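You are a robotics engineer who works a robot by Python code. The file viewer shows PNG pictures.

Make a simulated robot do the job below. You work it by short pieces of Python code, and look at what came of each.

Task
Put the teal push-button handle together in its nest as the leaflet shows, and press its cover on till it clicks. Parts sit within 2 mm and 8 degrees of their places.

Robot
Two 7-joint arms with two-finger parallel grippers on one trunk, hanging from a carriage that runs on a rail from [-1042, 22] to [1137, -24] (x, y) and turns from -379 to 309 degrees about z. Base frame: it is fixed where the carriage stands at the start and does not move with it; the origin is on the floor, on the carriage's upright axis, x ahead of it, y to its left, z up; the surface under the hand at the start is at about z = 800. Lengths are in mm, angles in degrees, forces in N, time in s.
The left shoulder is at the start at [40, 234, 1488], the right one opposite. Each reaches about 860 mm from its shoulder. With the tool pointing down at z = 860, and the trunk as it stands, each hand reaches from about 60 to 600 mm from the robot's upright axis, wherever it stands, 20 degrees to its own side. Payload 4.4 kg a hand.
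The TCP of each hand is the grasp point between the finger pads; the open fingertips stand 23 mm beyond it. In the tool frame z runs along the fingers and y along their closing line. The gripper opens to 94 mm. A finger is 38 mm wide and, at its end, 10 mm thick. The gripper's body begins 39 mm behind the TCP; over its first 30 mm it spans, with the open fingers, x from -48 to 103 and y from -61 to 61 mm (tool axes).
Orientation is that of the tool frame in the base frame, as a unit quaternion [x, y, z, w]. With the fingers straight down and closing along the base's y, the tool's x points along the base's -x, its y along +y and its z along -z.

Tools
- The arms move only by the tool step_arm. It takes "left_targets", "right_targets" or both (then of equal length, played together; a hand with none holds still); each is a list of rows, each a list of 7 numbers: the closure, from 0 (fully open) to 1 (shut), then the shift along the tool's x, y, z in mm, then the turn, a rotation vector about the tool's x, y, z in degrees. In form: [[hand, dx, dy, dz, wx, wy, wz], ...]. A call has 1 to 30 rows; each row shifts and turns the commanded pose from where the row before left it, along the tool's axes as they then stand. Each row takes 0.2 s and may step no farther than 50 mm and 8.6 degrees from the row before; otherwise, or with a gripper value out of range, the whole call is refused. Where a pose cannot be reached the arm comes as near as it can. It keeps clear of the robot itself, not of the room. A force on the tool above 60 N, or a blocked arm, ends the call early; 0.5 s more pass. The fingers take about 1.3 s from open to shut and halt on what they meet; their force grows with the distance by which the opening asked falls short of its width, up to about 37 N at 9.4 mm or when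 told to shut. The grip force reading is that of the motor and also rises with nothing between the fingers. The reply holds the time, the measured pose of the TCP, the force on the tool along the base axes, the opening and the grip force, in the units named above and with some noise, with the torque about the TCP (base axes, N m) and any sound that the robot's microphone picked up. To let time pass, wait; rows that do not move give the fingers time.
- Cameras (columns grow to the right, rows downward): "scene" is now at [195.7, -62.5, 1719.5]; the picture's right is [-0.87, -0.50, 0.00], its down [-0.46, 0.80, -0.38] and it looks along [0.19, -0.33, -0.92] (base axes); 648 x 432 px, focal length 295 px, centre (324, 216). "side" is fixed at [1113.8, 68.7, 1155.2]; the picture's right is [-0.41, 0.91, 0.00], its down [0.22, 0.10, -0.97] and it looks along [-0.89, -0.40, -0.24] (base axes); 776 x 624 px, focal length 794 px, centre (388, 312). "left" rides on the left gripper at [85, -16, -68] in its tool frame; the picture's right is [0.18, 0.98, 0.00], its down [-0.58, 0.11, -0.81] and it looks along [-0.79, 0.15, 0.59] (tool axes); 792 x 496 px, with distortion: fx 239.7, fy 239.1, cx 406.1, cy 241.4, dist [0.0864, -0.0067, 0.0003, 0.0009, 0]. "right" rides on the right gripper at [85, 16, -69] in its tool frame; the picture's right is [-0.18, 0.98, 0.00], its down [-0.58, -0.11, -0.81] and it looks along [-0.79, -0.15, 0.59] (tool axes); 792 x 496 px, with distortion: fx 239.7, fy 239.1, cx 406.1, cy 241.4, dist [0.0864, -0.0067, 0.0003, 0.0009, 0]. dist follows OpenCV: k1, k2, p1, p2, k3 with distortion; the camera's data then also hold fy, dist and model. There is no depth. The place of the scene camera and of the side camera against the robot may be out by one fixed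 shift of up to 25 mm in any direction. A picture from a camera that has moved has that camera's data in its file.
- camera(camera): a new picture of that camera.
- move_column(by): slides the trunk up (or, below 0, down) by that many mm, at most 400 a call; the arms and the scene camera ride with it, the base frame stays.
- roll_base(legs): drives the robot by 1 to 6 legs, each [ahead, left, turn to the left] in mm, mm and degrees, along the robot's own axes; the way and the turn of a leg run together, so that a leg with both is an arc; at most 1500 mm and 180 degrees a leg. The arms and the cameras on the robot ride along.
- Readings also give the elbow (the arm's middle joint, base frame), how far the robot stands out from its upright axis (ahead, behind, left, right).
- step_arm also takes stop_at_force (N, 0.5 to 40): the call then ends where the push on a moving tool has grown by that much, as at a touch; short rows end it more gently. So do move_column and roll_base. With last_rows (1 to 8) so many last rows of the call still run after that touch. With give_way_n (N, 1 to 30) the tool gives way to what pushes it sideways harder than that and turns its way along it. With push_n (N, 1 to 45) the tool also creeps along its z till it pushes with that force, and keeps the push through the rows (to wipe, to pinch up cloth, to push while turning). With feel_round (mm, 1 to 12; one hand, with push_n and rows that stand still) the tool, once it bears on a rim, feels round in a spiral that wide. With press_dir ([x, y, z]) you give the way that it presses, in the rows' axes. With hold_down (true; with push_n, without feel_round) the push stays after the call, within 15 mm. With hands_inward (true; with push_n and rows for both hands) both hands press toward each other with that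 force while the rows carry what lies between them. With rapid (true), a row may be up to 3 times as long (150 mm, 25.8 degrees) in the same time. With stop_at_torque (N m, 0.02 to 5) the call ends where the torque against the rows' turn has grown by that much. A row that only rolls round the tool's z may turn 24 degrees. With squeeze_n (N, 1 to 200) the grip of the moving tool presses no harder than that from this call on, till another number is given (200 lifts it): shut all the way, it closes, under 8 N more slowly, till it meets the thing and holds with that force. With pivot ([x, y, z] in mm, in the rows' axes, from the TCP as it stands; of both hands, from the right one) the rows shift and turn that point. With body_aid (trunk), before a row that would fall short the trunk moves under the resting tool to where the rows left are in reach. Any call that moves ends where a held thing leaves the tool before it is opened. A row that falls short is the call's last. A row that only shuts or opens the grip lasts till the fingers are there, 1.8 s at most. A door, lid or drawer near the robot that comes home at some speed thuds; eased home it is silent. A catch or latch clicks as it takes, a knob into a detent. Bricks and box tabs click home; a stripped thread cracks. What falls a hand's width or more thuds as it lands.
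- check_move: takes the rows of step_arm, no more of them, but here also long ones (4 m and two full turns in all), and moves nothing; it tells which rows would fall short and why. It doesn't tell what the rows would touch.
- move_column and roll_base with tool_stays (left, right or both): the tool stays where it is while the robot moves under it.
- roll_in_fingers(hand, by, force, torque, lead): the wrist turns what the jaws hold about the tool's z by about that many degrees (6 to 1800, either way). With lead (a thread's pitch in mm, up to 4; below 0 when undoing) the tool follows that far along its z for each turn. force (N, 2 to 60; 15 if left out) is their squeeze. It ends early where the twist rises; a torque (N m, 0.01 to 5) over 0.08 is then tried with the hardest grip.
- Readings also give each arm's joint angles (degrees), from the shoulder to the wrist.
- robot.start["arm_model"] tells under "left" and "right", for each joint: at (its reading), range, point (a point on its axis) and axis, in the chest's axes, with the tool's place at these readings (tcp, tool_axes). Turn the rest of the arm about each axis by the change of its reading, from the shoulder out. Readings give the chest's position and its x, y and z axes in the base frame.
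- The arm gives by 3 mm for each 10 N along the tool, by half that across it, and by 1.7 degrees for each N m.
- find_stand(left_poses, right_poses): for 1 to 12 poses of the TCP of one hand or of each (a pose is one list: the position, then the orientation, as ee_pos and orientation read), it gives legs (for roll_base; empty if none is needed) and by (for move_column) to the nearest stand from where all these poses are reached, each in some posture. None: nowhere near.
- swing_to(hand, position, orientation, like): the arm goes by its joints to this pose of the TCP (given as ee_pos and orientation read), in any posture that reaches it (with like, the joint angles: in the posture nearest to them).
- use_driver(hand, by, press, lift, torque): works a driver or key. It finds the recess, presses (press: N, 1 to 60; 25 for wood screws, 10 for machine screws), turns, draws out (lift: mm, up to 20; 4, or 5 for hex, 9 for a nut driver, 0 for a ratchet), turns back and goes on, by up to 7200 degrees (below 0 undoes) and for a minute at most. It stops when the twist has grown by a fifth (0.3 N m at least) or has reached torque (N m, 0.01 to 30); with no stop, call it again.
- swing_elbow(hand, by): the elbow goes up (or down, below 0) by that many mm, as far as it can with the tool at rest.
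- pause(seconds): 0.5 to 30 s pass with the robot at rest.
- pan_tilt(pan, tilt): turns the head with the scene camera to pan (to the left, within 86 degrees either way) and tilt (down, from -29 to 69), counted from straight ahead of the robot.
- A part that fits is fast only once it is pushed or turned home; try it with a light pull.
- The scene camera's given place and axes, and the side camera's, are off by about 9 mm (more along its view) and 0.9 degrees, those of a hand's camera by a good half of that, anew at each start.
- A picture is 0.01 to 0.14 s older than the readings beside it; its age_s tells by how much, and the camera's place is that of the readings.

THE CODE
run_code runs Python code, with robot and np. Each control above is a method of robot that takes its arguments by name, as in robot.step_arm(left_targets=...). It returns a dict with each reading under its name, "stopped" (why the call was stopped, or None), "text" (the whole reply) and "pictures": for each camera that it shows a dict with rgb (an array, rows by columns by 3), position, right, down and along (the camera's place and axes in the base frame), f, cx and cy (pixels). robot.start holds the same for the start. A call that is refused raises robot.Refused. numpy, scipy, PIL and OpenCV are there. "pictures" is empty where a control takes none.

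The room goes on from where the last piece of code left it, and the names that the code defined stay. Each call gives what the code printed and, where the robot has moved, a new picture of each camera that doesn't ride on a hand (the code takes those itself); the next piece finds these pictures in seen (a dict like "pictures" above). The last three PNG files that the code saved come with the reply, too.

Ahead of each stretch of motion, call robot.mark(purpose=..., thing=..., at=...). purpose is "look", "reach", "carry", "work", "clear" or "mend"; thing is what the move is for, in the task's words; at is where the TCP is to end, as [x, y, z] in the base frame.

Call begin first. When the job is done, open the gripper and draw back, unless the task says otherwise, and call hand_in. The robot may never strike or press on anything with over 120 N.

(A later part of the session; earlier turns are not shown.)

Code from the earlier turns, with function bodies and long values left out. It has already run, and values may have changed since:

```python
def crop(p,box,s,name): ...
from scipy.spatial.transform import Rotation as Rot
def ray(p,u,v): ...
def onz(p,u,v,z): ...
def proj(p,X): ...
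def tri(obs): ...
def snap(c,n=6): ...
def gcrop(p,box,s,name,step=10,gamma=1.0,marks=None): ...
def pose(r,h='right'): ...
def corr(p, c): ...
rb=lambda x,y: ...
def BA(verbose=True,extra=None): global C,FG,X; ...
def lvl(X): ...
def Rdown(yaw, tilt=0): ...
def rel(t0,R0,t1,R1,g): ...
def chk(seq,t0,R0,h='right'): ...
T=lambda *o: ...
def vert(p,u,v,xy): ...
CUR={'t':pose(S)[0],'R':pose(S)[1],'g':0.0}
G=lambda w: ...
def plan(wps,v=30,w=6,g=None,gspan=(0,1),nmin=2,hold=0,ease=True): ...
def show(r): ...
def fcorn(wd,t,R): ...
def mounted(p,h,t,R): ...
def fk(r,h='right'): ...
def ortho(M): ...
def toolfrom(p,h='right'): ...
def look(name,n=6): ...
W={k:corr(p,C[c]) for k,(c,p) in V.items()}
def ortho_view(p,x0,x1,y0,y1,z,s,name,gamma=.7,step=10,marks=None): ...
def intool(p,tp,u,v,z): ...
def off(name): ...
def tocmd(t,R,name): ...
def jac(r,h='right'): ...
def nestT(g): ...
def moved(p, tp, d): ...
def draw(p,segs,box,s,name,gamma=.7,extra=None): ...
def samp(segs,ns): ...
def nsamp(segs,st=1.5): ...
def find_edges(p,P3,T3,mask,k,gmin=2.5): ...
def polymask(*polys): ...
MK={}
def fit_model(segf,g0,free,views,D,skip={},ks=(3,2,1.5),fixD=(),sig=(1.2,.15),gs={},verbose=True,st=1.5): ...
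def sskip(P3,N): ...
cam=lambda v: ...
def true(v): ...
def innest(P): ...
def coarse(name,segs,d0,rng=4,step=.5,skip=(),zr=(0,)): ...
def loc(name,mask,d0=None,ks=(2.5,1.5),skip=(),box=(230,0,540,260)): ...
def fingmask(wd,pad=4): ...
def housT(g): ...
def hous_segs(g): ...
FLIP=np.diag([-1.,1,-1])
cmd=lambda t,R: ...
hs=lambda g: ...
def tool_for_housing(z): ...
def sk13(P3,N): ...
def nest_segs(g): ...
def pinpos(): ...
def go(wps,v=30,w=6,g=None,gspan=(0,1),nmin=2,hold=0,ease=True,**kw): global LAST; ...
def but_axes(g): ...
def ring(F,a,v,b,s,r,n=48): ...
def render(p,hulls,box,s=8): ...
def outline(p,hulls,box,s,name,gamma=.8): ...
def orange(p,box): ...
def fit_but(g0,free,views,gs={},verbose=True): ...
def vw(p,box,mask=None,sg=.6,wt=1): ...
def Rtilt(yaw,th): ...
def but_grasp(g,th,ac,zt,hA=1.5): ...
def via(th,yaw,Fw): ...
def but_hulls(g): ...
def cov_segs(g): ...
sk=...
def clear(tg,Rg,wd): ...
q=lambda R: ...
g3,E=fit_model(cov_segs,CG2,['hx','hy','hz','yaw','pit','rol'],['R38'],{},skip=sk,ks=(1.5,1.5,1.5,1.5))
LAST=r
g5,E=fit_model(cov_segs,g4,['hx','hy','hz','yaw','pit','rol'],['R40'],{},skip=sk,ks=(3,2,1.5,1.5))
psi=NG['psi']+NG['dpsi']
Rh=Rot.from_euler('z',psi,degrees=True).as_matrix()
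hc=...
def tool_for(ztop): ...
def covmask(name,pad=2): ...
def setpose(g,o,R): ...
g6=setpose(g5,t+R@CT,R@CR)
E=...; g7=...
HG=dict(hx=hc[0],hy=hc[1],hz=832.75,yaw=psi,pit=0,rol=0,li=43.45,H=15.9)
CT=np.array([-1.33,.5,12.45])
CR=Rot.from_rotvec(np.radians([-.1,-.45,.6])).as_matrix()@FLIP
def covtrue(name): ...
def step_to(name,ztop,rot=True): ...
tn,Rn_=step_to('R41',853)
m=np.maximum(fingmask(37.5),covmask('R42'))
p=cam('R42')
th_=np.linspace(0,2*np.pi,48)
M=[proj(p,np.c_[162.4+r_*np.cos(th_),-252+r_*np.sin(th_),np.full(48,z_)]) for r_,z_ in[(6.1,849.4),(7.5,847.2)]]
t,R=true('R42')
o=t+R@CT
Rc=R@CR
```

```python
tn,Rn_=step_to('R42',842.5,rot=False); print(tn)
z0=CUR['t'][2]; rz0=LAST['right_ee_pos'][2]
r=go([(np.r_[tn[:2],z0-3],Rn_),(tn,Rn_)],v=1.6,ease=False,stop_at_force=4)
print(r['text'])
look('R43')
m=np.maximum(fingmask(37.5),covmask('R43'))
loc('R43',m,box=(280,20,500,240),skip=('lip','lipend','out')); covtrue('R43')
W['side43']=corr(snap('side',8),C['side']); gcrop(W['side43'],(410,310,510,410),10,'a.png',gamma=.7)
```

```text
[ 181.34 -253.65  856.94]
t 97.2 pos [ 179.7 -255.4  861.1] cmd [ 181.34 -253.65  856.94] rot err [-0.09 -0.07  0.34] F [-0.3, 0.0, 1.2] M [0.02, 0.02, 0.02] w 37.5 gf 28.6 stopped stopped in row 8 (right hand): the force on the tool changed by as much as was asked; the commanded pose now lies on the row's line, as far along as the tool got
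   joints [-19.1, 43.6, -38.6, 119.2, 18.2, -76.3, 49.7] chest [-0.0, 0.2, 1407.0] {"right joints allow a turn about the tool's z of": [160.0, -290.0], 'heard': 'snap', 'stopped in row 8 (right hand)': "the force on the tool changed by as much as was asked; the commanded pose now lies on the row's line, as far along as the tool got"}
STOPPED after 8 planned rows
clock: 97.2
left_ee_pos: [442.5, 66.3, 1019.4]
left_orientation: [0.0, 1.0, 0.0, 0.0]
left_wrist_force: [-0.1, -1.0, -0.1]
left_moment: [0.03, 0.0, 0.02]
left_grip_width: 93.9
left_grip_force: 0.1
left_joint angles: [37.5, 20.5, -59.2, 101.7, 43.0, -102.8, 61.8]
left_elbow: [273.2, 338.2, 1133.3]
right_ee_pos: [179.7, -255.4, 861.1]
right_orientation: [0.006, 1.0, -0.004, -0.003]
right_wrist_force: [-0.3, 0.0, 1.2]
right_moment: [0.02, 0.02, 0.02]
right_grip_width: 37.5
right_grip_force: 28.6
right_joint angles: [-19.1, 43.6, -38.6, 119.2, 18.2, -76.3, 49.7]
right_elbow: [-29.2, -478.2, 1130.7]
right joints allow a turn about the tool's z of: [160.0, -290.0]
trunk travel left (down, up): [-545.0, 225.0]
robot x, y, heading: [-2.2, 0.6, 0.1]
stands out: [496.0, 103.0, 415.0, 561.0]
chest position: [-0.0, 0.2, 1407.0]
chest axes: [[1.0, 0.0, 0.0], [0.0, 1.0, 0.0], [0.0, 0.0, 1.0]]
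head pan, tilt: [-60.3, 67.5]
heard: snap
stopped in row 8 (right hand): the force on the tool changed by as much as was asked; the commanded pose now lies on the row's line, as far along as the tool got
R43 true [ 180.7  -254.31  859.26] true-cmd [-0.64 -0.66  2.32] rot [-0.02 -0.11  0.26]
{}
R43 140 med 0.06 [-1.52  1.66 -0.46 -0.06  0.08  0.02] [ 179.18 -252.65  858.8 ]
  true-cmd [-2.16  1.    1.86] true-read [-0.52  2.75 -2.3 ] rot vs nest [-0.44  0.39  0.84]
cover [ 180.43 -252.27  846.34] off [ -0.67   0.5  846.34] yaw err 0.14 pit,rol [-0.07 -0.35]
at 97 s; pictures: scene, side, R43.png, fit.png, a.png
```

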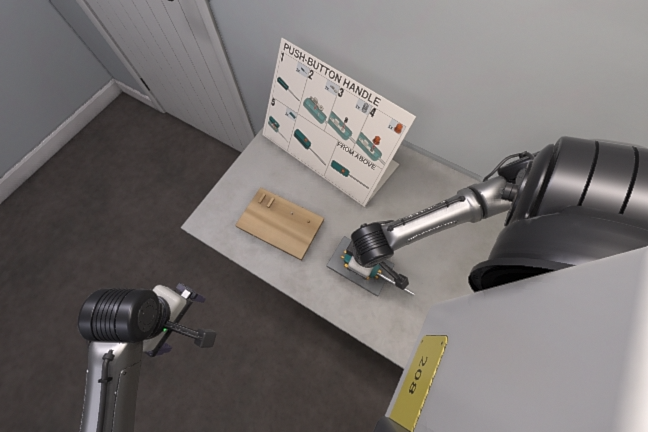

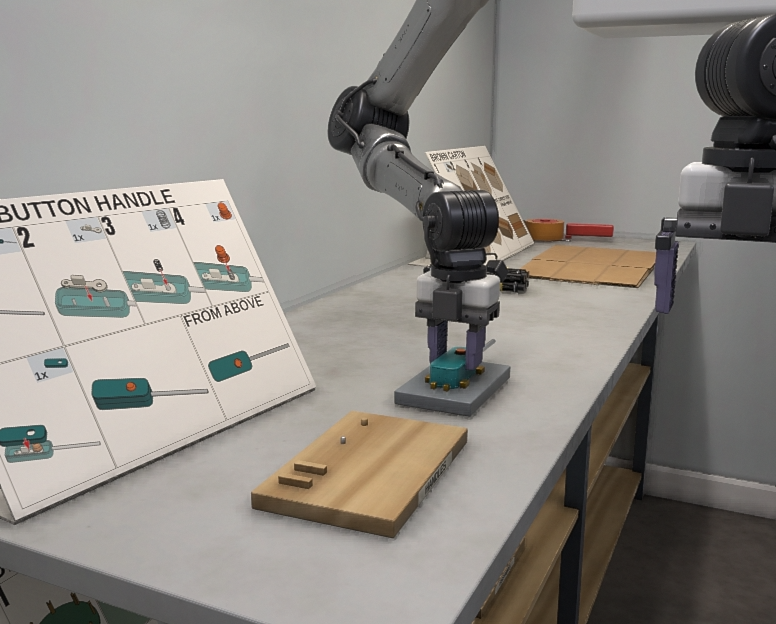

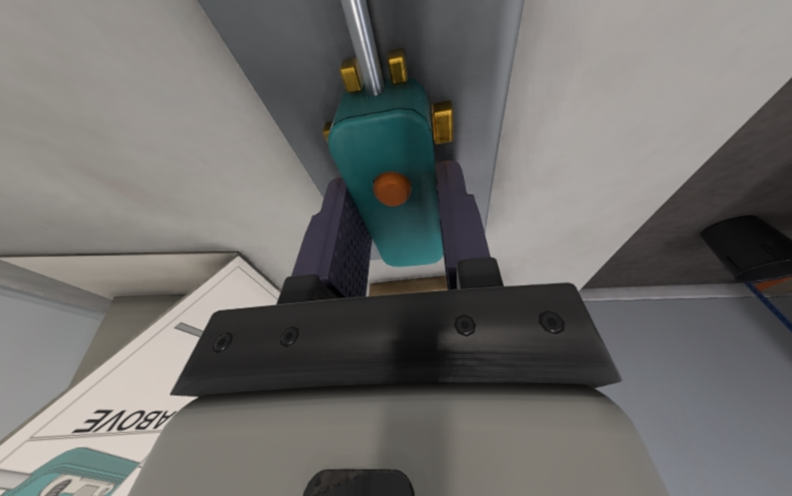

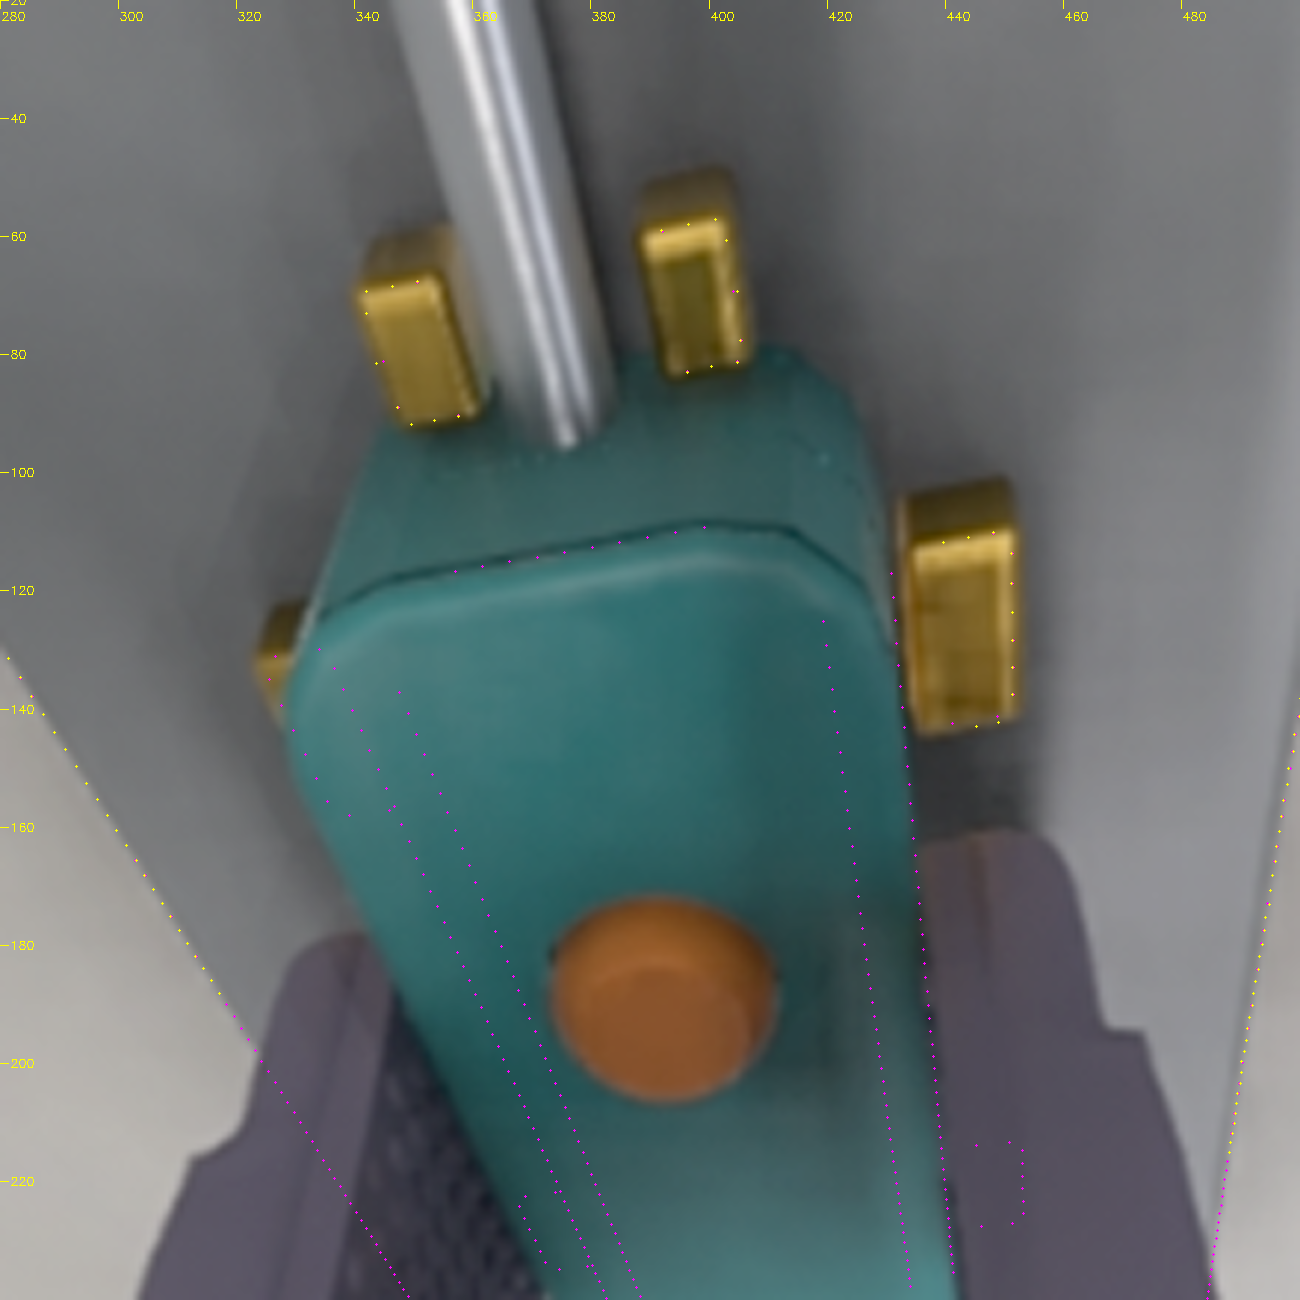

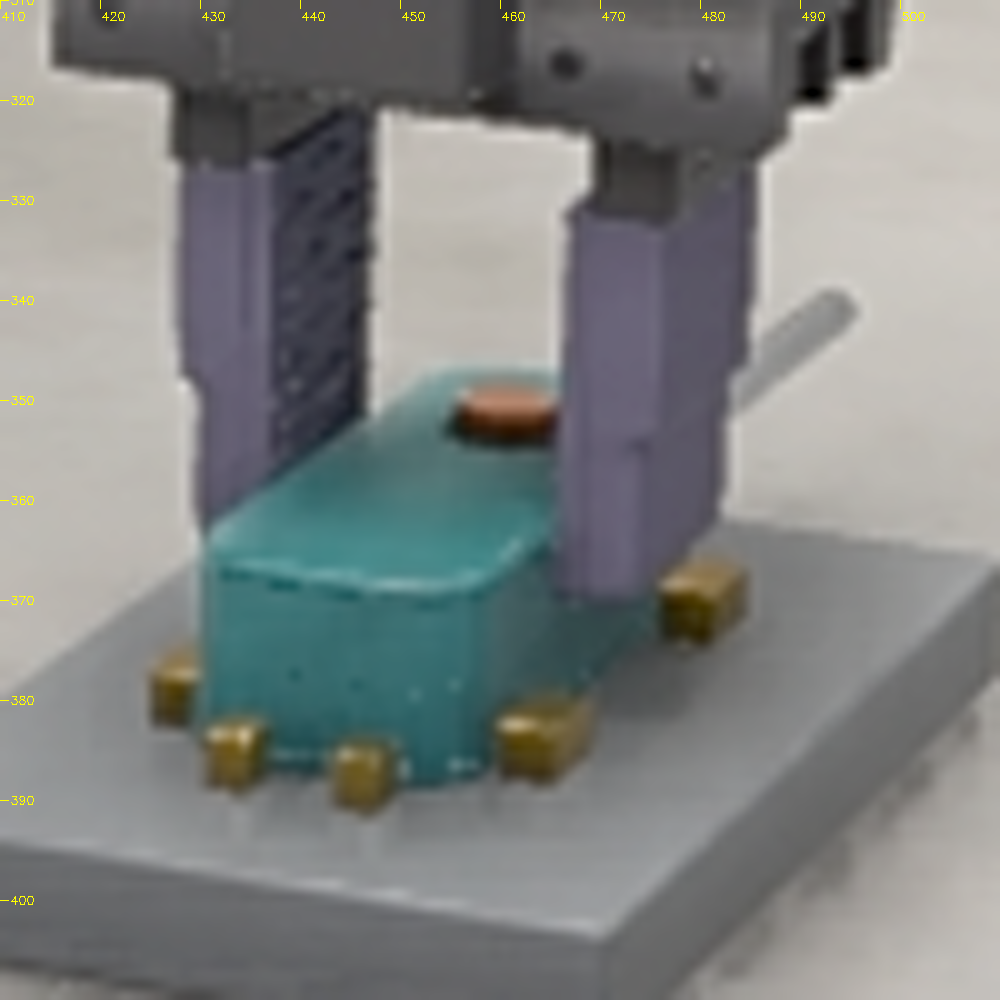

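```python
robot.mark(purpose='work',thing='cover',at=[179.7,-255.4,860.5])
r=robot.step_arm(right_targets=[[1,0,0,0,0,0,0]]*5,push_n=20); LAST=r; print(r['text'])
CUR['t']=np.array(r['right_ee_pos'],float)+[1,1.5,0]
look('R44')
m=np.maximum(fingmask(37.5),covmask('R44'))
loc('R44',m,box=(280,20,500,240),skip=('lip','lipend','out')); covtrue('R44')
W['side44']=corr(snap('side',8),C['side']); gcrop(W['side44'],(410,310,510,410),10,'a.png',gamma=.7)
```

```text
clock: 98.3
left_ee_pos: [443.2, 65.9, 1018.8]
left_orientation: [0.0, 1.0, 0.0, 0.0]
left_wrist_force: [0.0, -0.3, 0.2]
left_mean force: [-0.09, -0.12, 0.13]
left_moment: [-0.02, 0.02, 0.01]
left_grip_width: 93.9
left_grip_force: 0.0
left_joint angles: [37.5, 20.5, -59.2, 101.6, 43.0, -102.8, 61.7]
left_elbow: [273.2, 338.2, 1133.3]
right_ee_pos: [179.7, -253.6, 859.2]
right_orientation: [0.006, 1.0, -0.002, -0.004]
right_wrist_force: [-1.5, -0.1, 16.4]
right_mean force: [-1.56, -0.14, 16.25]
right_moment: [0.13, 0.23, 0.0]
right_grip_width: 37.5
right_grip_force: 29.1
right_joint angles: [-18.9, 43.5, -38.6, 119.0, 18.8, -76.3, 49.4]
right_elbow: [-28.7, -474.2, 1128.9]
right joints allow a turn about the tool's z of: [160.0, -290.0]
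trunk travel left (down, up): [-545.0, 225.0]
robot x, y, heading: [-2.2, 0.6, 0.1]
stands out: [496.0, 102.0, 414.0, 561.0]
chest position: [-0.0, -0.3, 1407.0]
chest axes: [[1.0, 0.0, 0.0], [0.0, 1.0, -0.0006], [0.0, 0.0006, 1.0]]
head pan, tilt: [-60.3, 67.5]
R44 true [ 180.81 -253.8   859.65] true-cmd [ 0.11 -1.7   0.45] rot [0.09 0.15 0.31]
{}
R44 142 med 0.07 [-1.27  1.07 -1.44  0.01  0.11 -0.03] [ 179.54 -252.73  858.21]
  true-cmd [-1.16 -0.63 -0.99] true-read [-0.16  0.87 -0.99] rot vs nest [-0.26  0.68  0.84]
cover [ 180.73 -252.31  845.74] off [ -0.38   0.47 845.74] yaw err 0.15 pit,rol [ 0.22 -0.18]
at 98 s; pictures: scene, side, R44.png, fit.png, a.png
```

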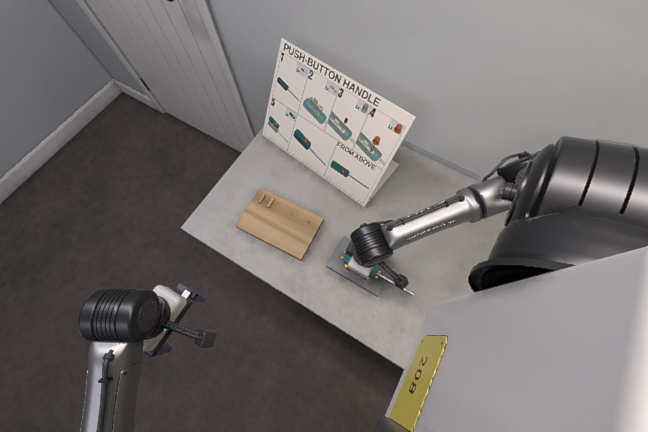

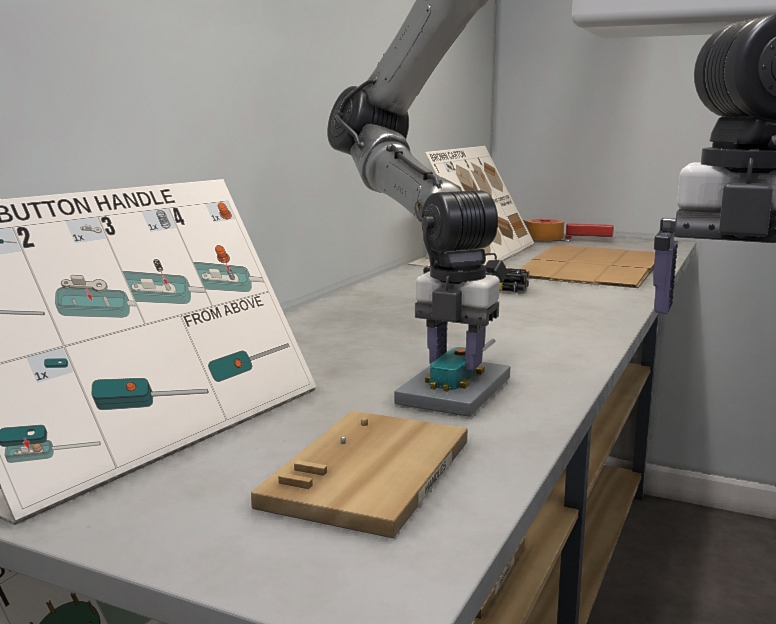

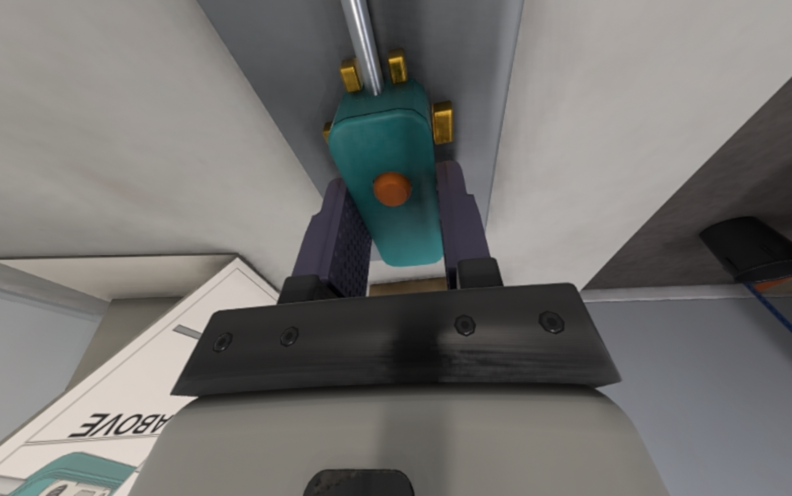

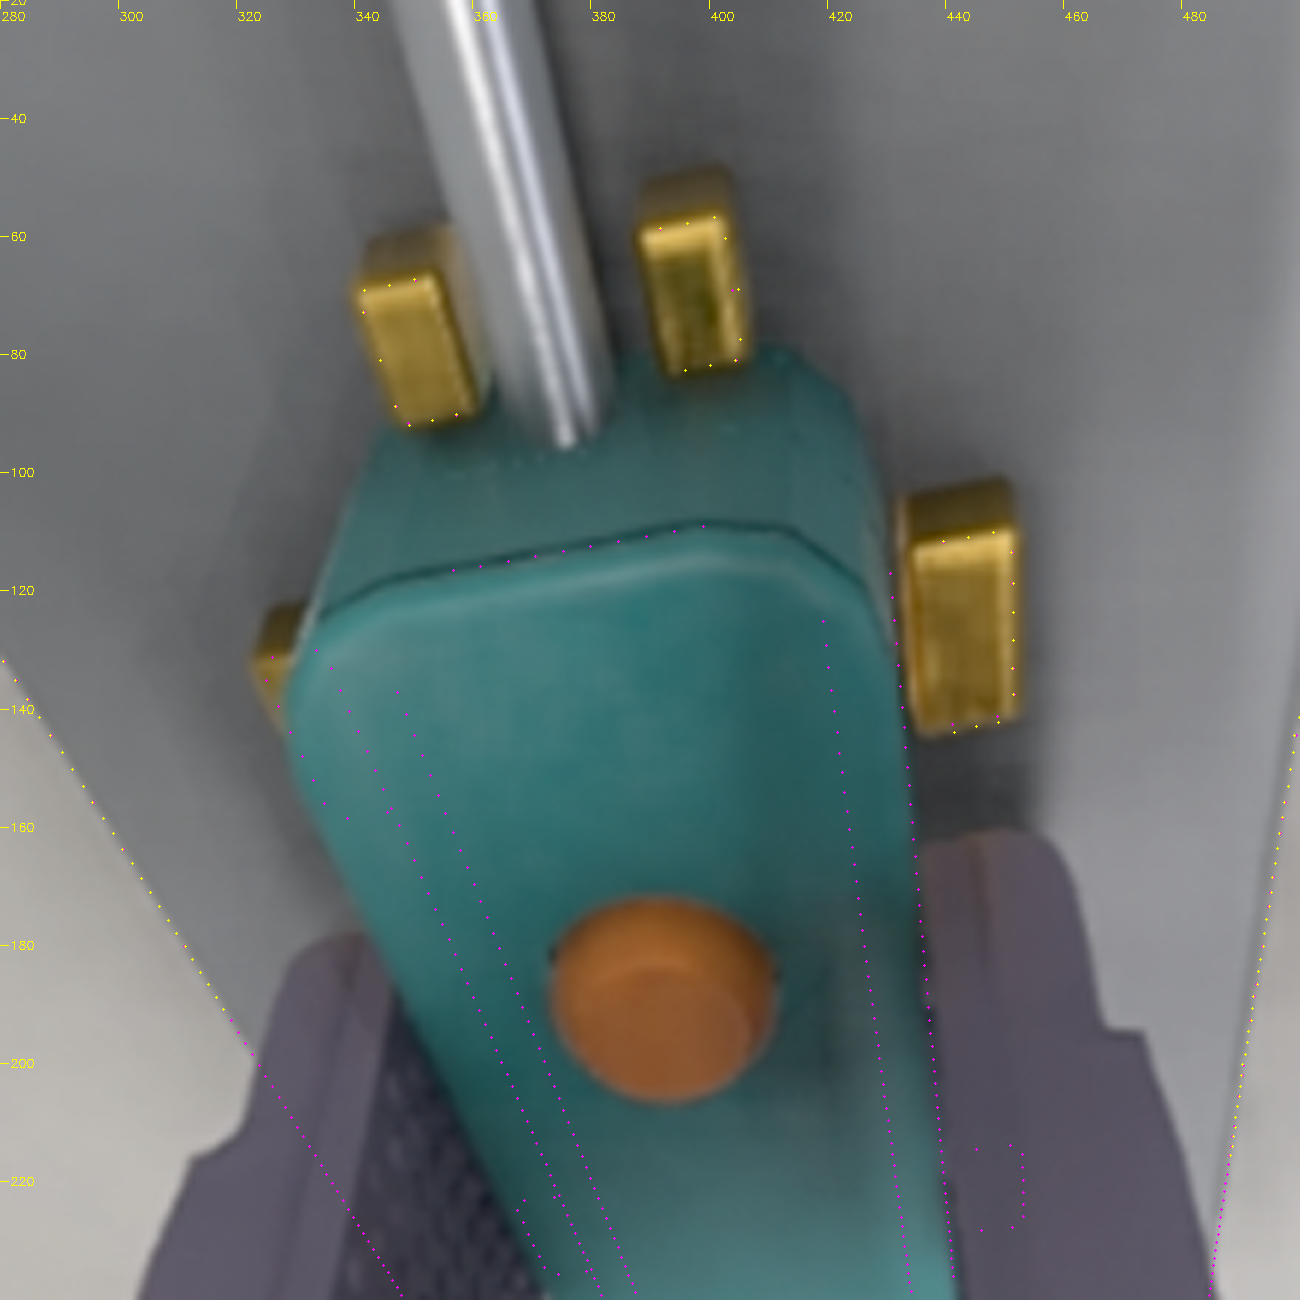

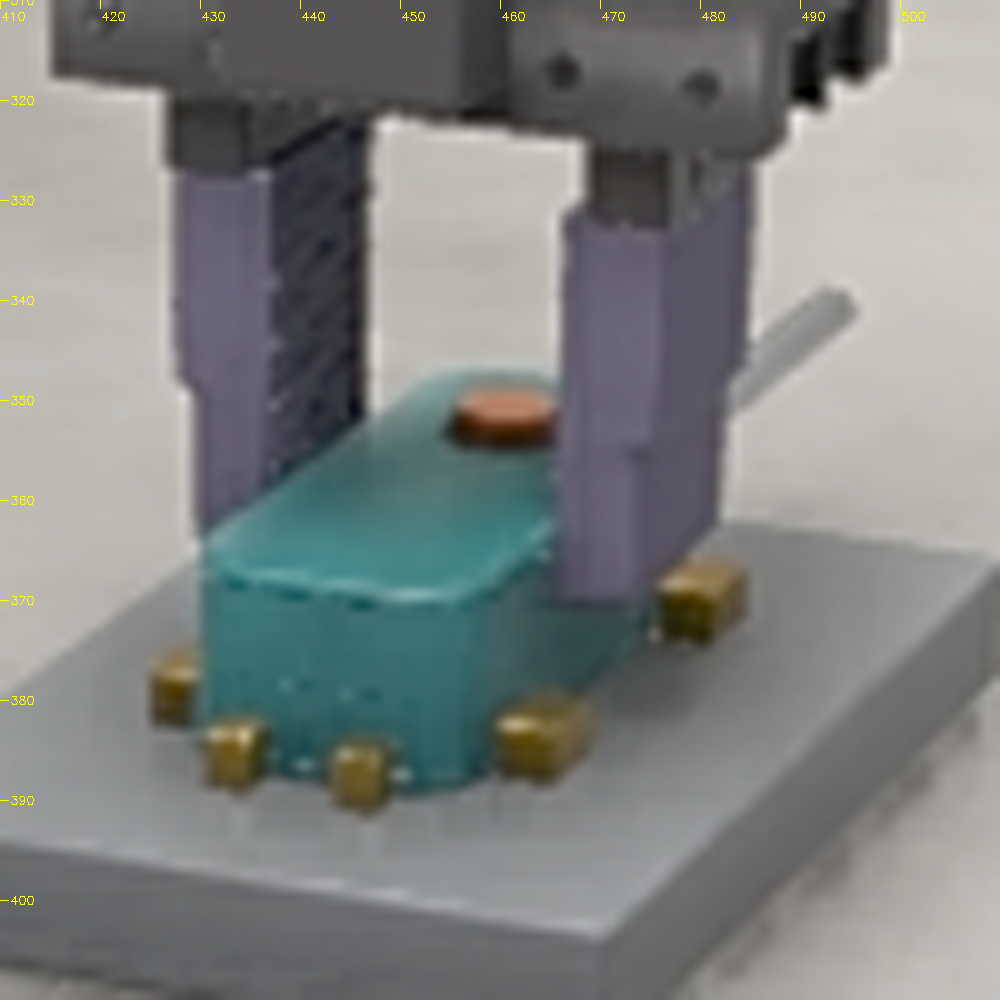

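```python
r=robot.camera(camera='right'); print([k for k in r]); print(r['text'])
r=robot.check_move(right_targets=[[1,0,0,0,0,0,0]]); print(r['text'])
```

```text
['stopped', 'text', 'taken', 'pictures']
taken
every row is in reach
at 98 s; pictures: scene, side
```

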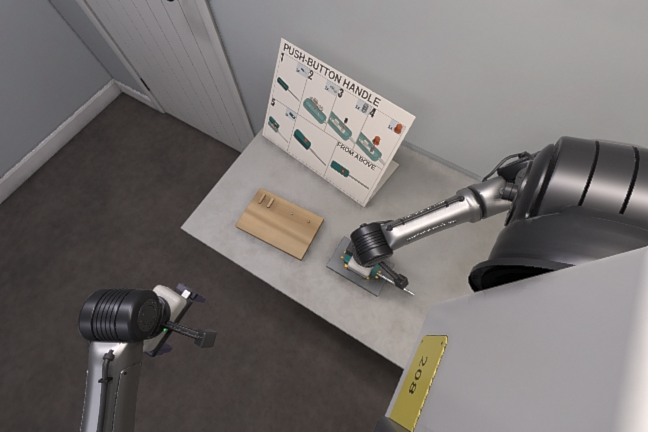

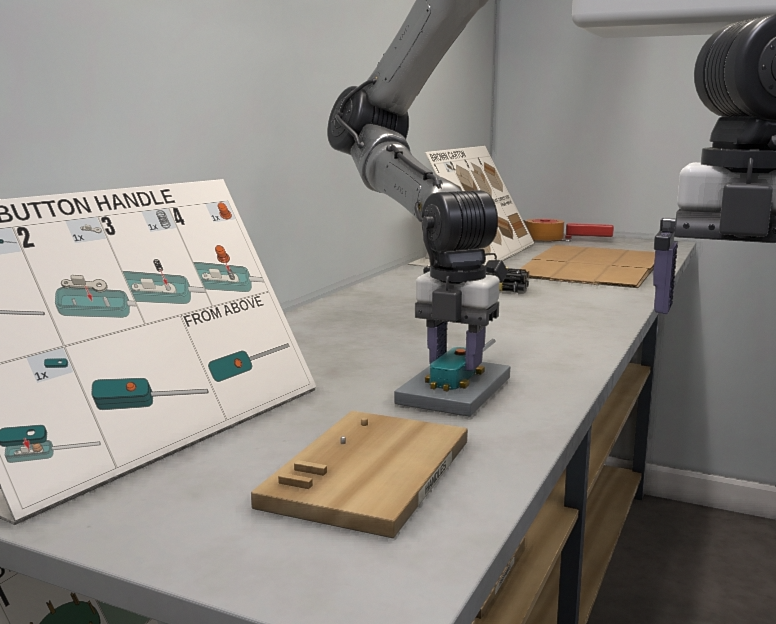

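```python
robot.mark(purpose='work',thing='cover',at=[179.7,-253.6,863])
r=robot.step_arm(right_targets=[[1,0,0,-2.2,0,0,0]]*3+[[1,0,0,0,0,0,0]]*2); LAST=r; show(r); print(r.get('right_mean force'))
CUR['t']=np.array(r['right_ee_pos'],float)+[1,1.0,0.8]
look('R45')
m=np.maximum(fingmask(37.5),covmask('R45'))
loc('R45',m,box=(280,20,500,240),skip=('lip','lipend','out')); covtrue('R45')
W['side45']=corr(snap('side',8),C['side']); gcrop(W['side45'],(410,310,510,410),10,'a.png',gamma=.7)
```

```text
t 99.4 pos [ 179.7 -253.3  859.7] cmd [ 180.7 -252.1  859.2] rot err [-0.09 -0.07  0.22] F [-0.1, 0.0, 0.6] M [0.02, 0.08, 0.0] w 37.5 gf 28.9 stopped None
   joints [-19.0, 43.5, -38.5, 119.1, 18.5, -76.6, 49.5] chest [-0.0, 0.2, 1406.9] {'left_mean force': [0.38, -0.06, 0.15], 'right_mean force': [-0.22, 0.19, 0.22], "right joints allow a turn about the tool's z of": [160.0, -290.0]}
[-0.22, 0.19, 0.22]
R45 true [ 180.52 -253.41  858.69] true-cmd [-0.18 -1.11 -1.81] rot [-0.03  0.14  0.33]
{}
R45 141 med 0.07 [-0.97  0.9  -0.07 -0.04  0.08 -0.07] [ 179.55 -252.51  858.62]
  true-cmd [-1.15 -0.21 -1.88] true-read [-0.15  0.79 -1.08] rot vs nest [-0.43  0.64  0.83]
cover [ 180.75 -252.12  846.15] off [ -0.36   0.66 846.15] yaw err 0.14 pit,rol [ 0.18 -0.35]
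at 99 s; pictures: scene, side, R45.png, fit.png, a.png
```

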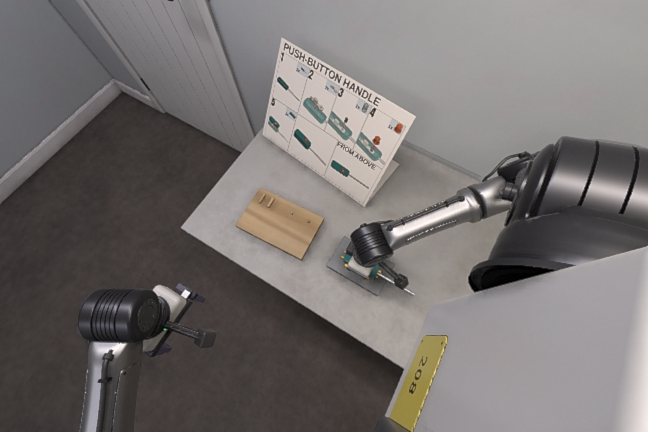

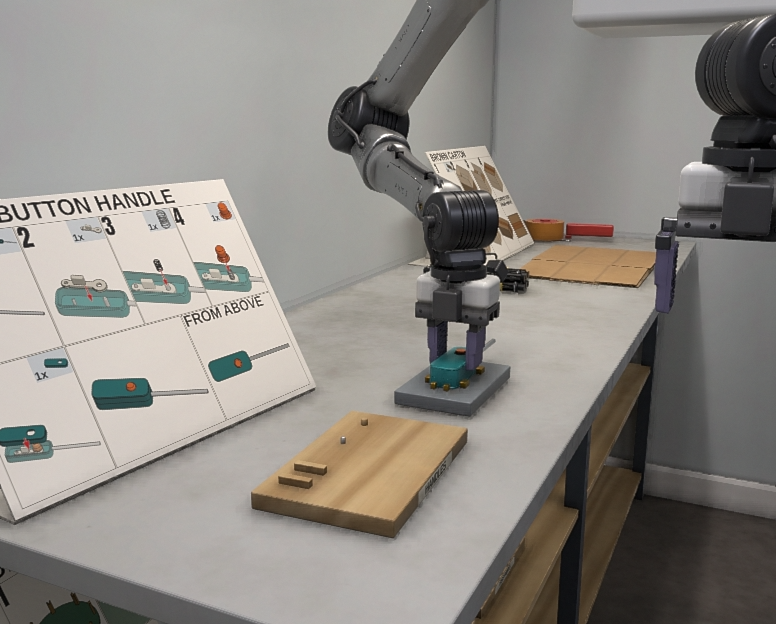

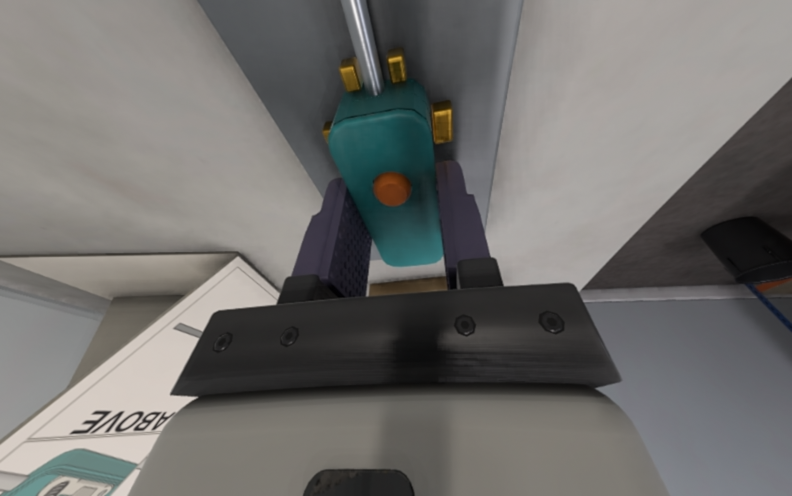

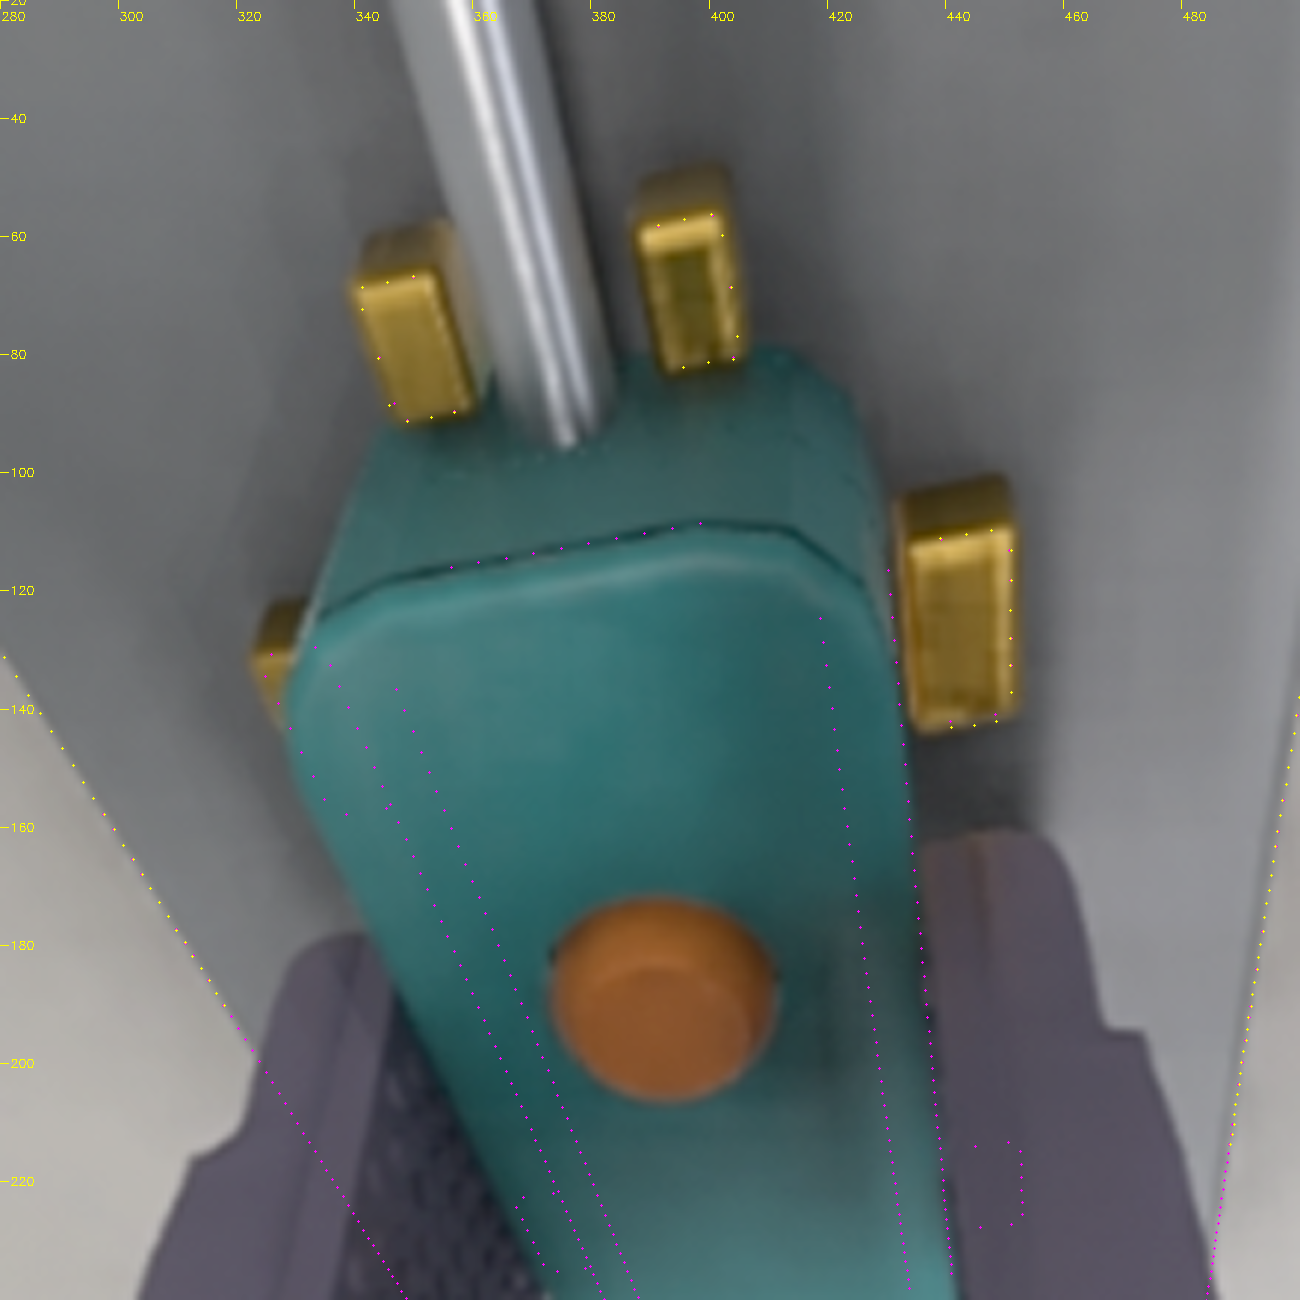

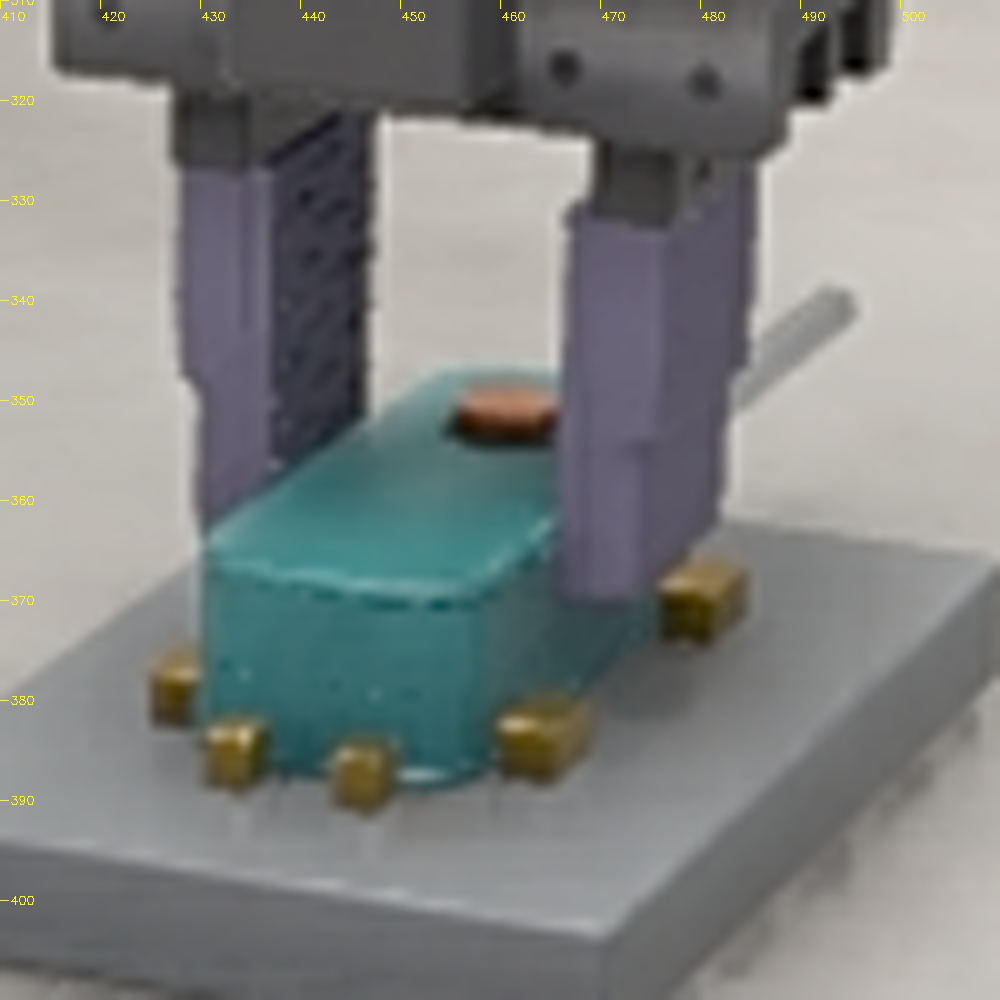

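```python
r=go([(CUR['t']+[0,0,3],CUR['R'])],v=1,ease=False,hold=2)
look('R46')
m=np.maximum(fingmask(37.5),covmask('R46'))
loc('R46',m,box=(280,20,500,240),skip=('lip','lipend','out')); covtrue('R46')
W['side46']=corr(snap('side',8),C['side']); gcrop(W['side46'],(410,310,510,410),10,'a.png',gamma=.7)
```

```text
t 100.5 pos [ 180.2 -252.5  862.9] cmd [ 180.7 -252.3  863.5] rot err [-0.2  -0.19  0.34] F [-1.0, -0.9, -0.8] M [-0.01, 0.01, -0.01] w 37.5 gf 29.3 stopped None
   joints [-19.1, 43.6, -38.5, 119.8, 18.3, -77.0, 49.7] chest [-0.0, 0.2, 1407.0] {'left_mean force': [-0.52, 0.03, -0.11], 'right_mean force': [-0.1, -0.56, -0.48], "right joints allow a turn about the tool's z of": [160.0, -290.0]}
R46 true [ 179.23 -252.01  863.28] true-cmd [-1.47  0.29 -0.22] rot [-0.13  0.04  0.28]
{}
R46 136 med 0.07 [-0.2   0.44 -1.47 -0.05  0.06  0.  ] [ 179.03 -251.57  861.81]
  true-cmd [-1.67  0.73 -1.69] true-read [-1.17  0.93 -1.09] rot vs nest [-0.54  0.52  0.84]
cover [ 180.26 -251.21  849.35] off [ -0.88   1.55 849.35] yaw err 0.15 pit,rol [ 0.05 -0.46]
at 101 s; pictures: scene, side, R46.png, fit.png, a.png
```

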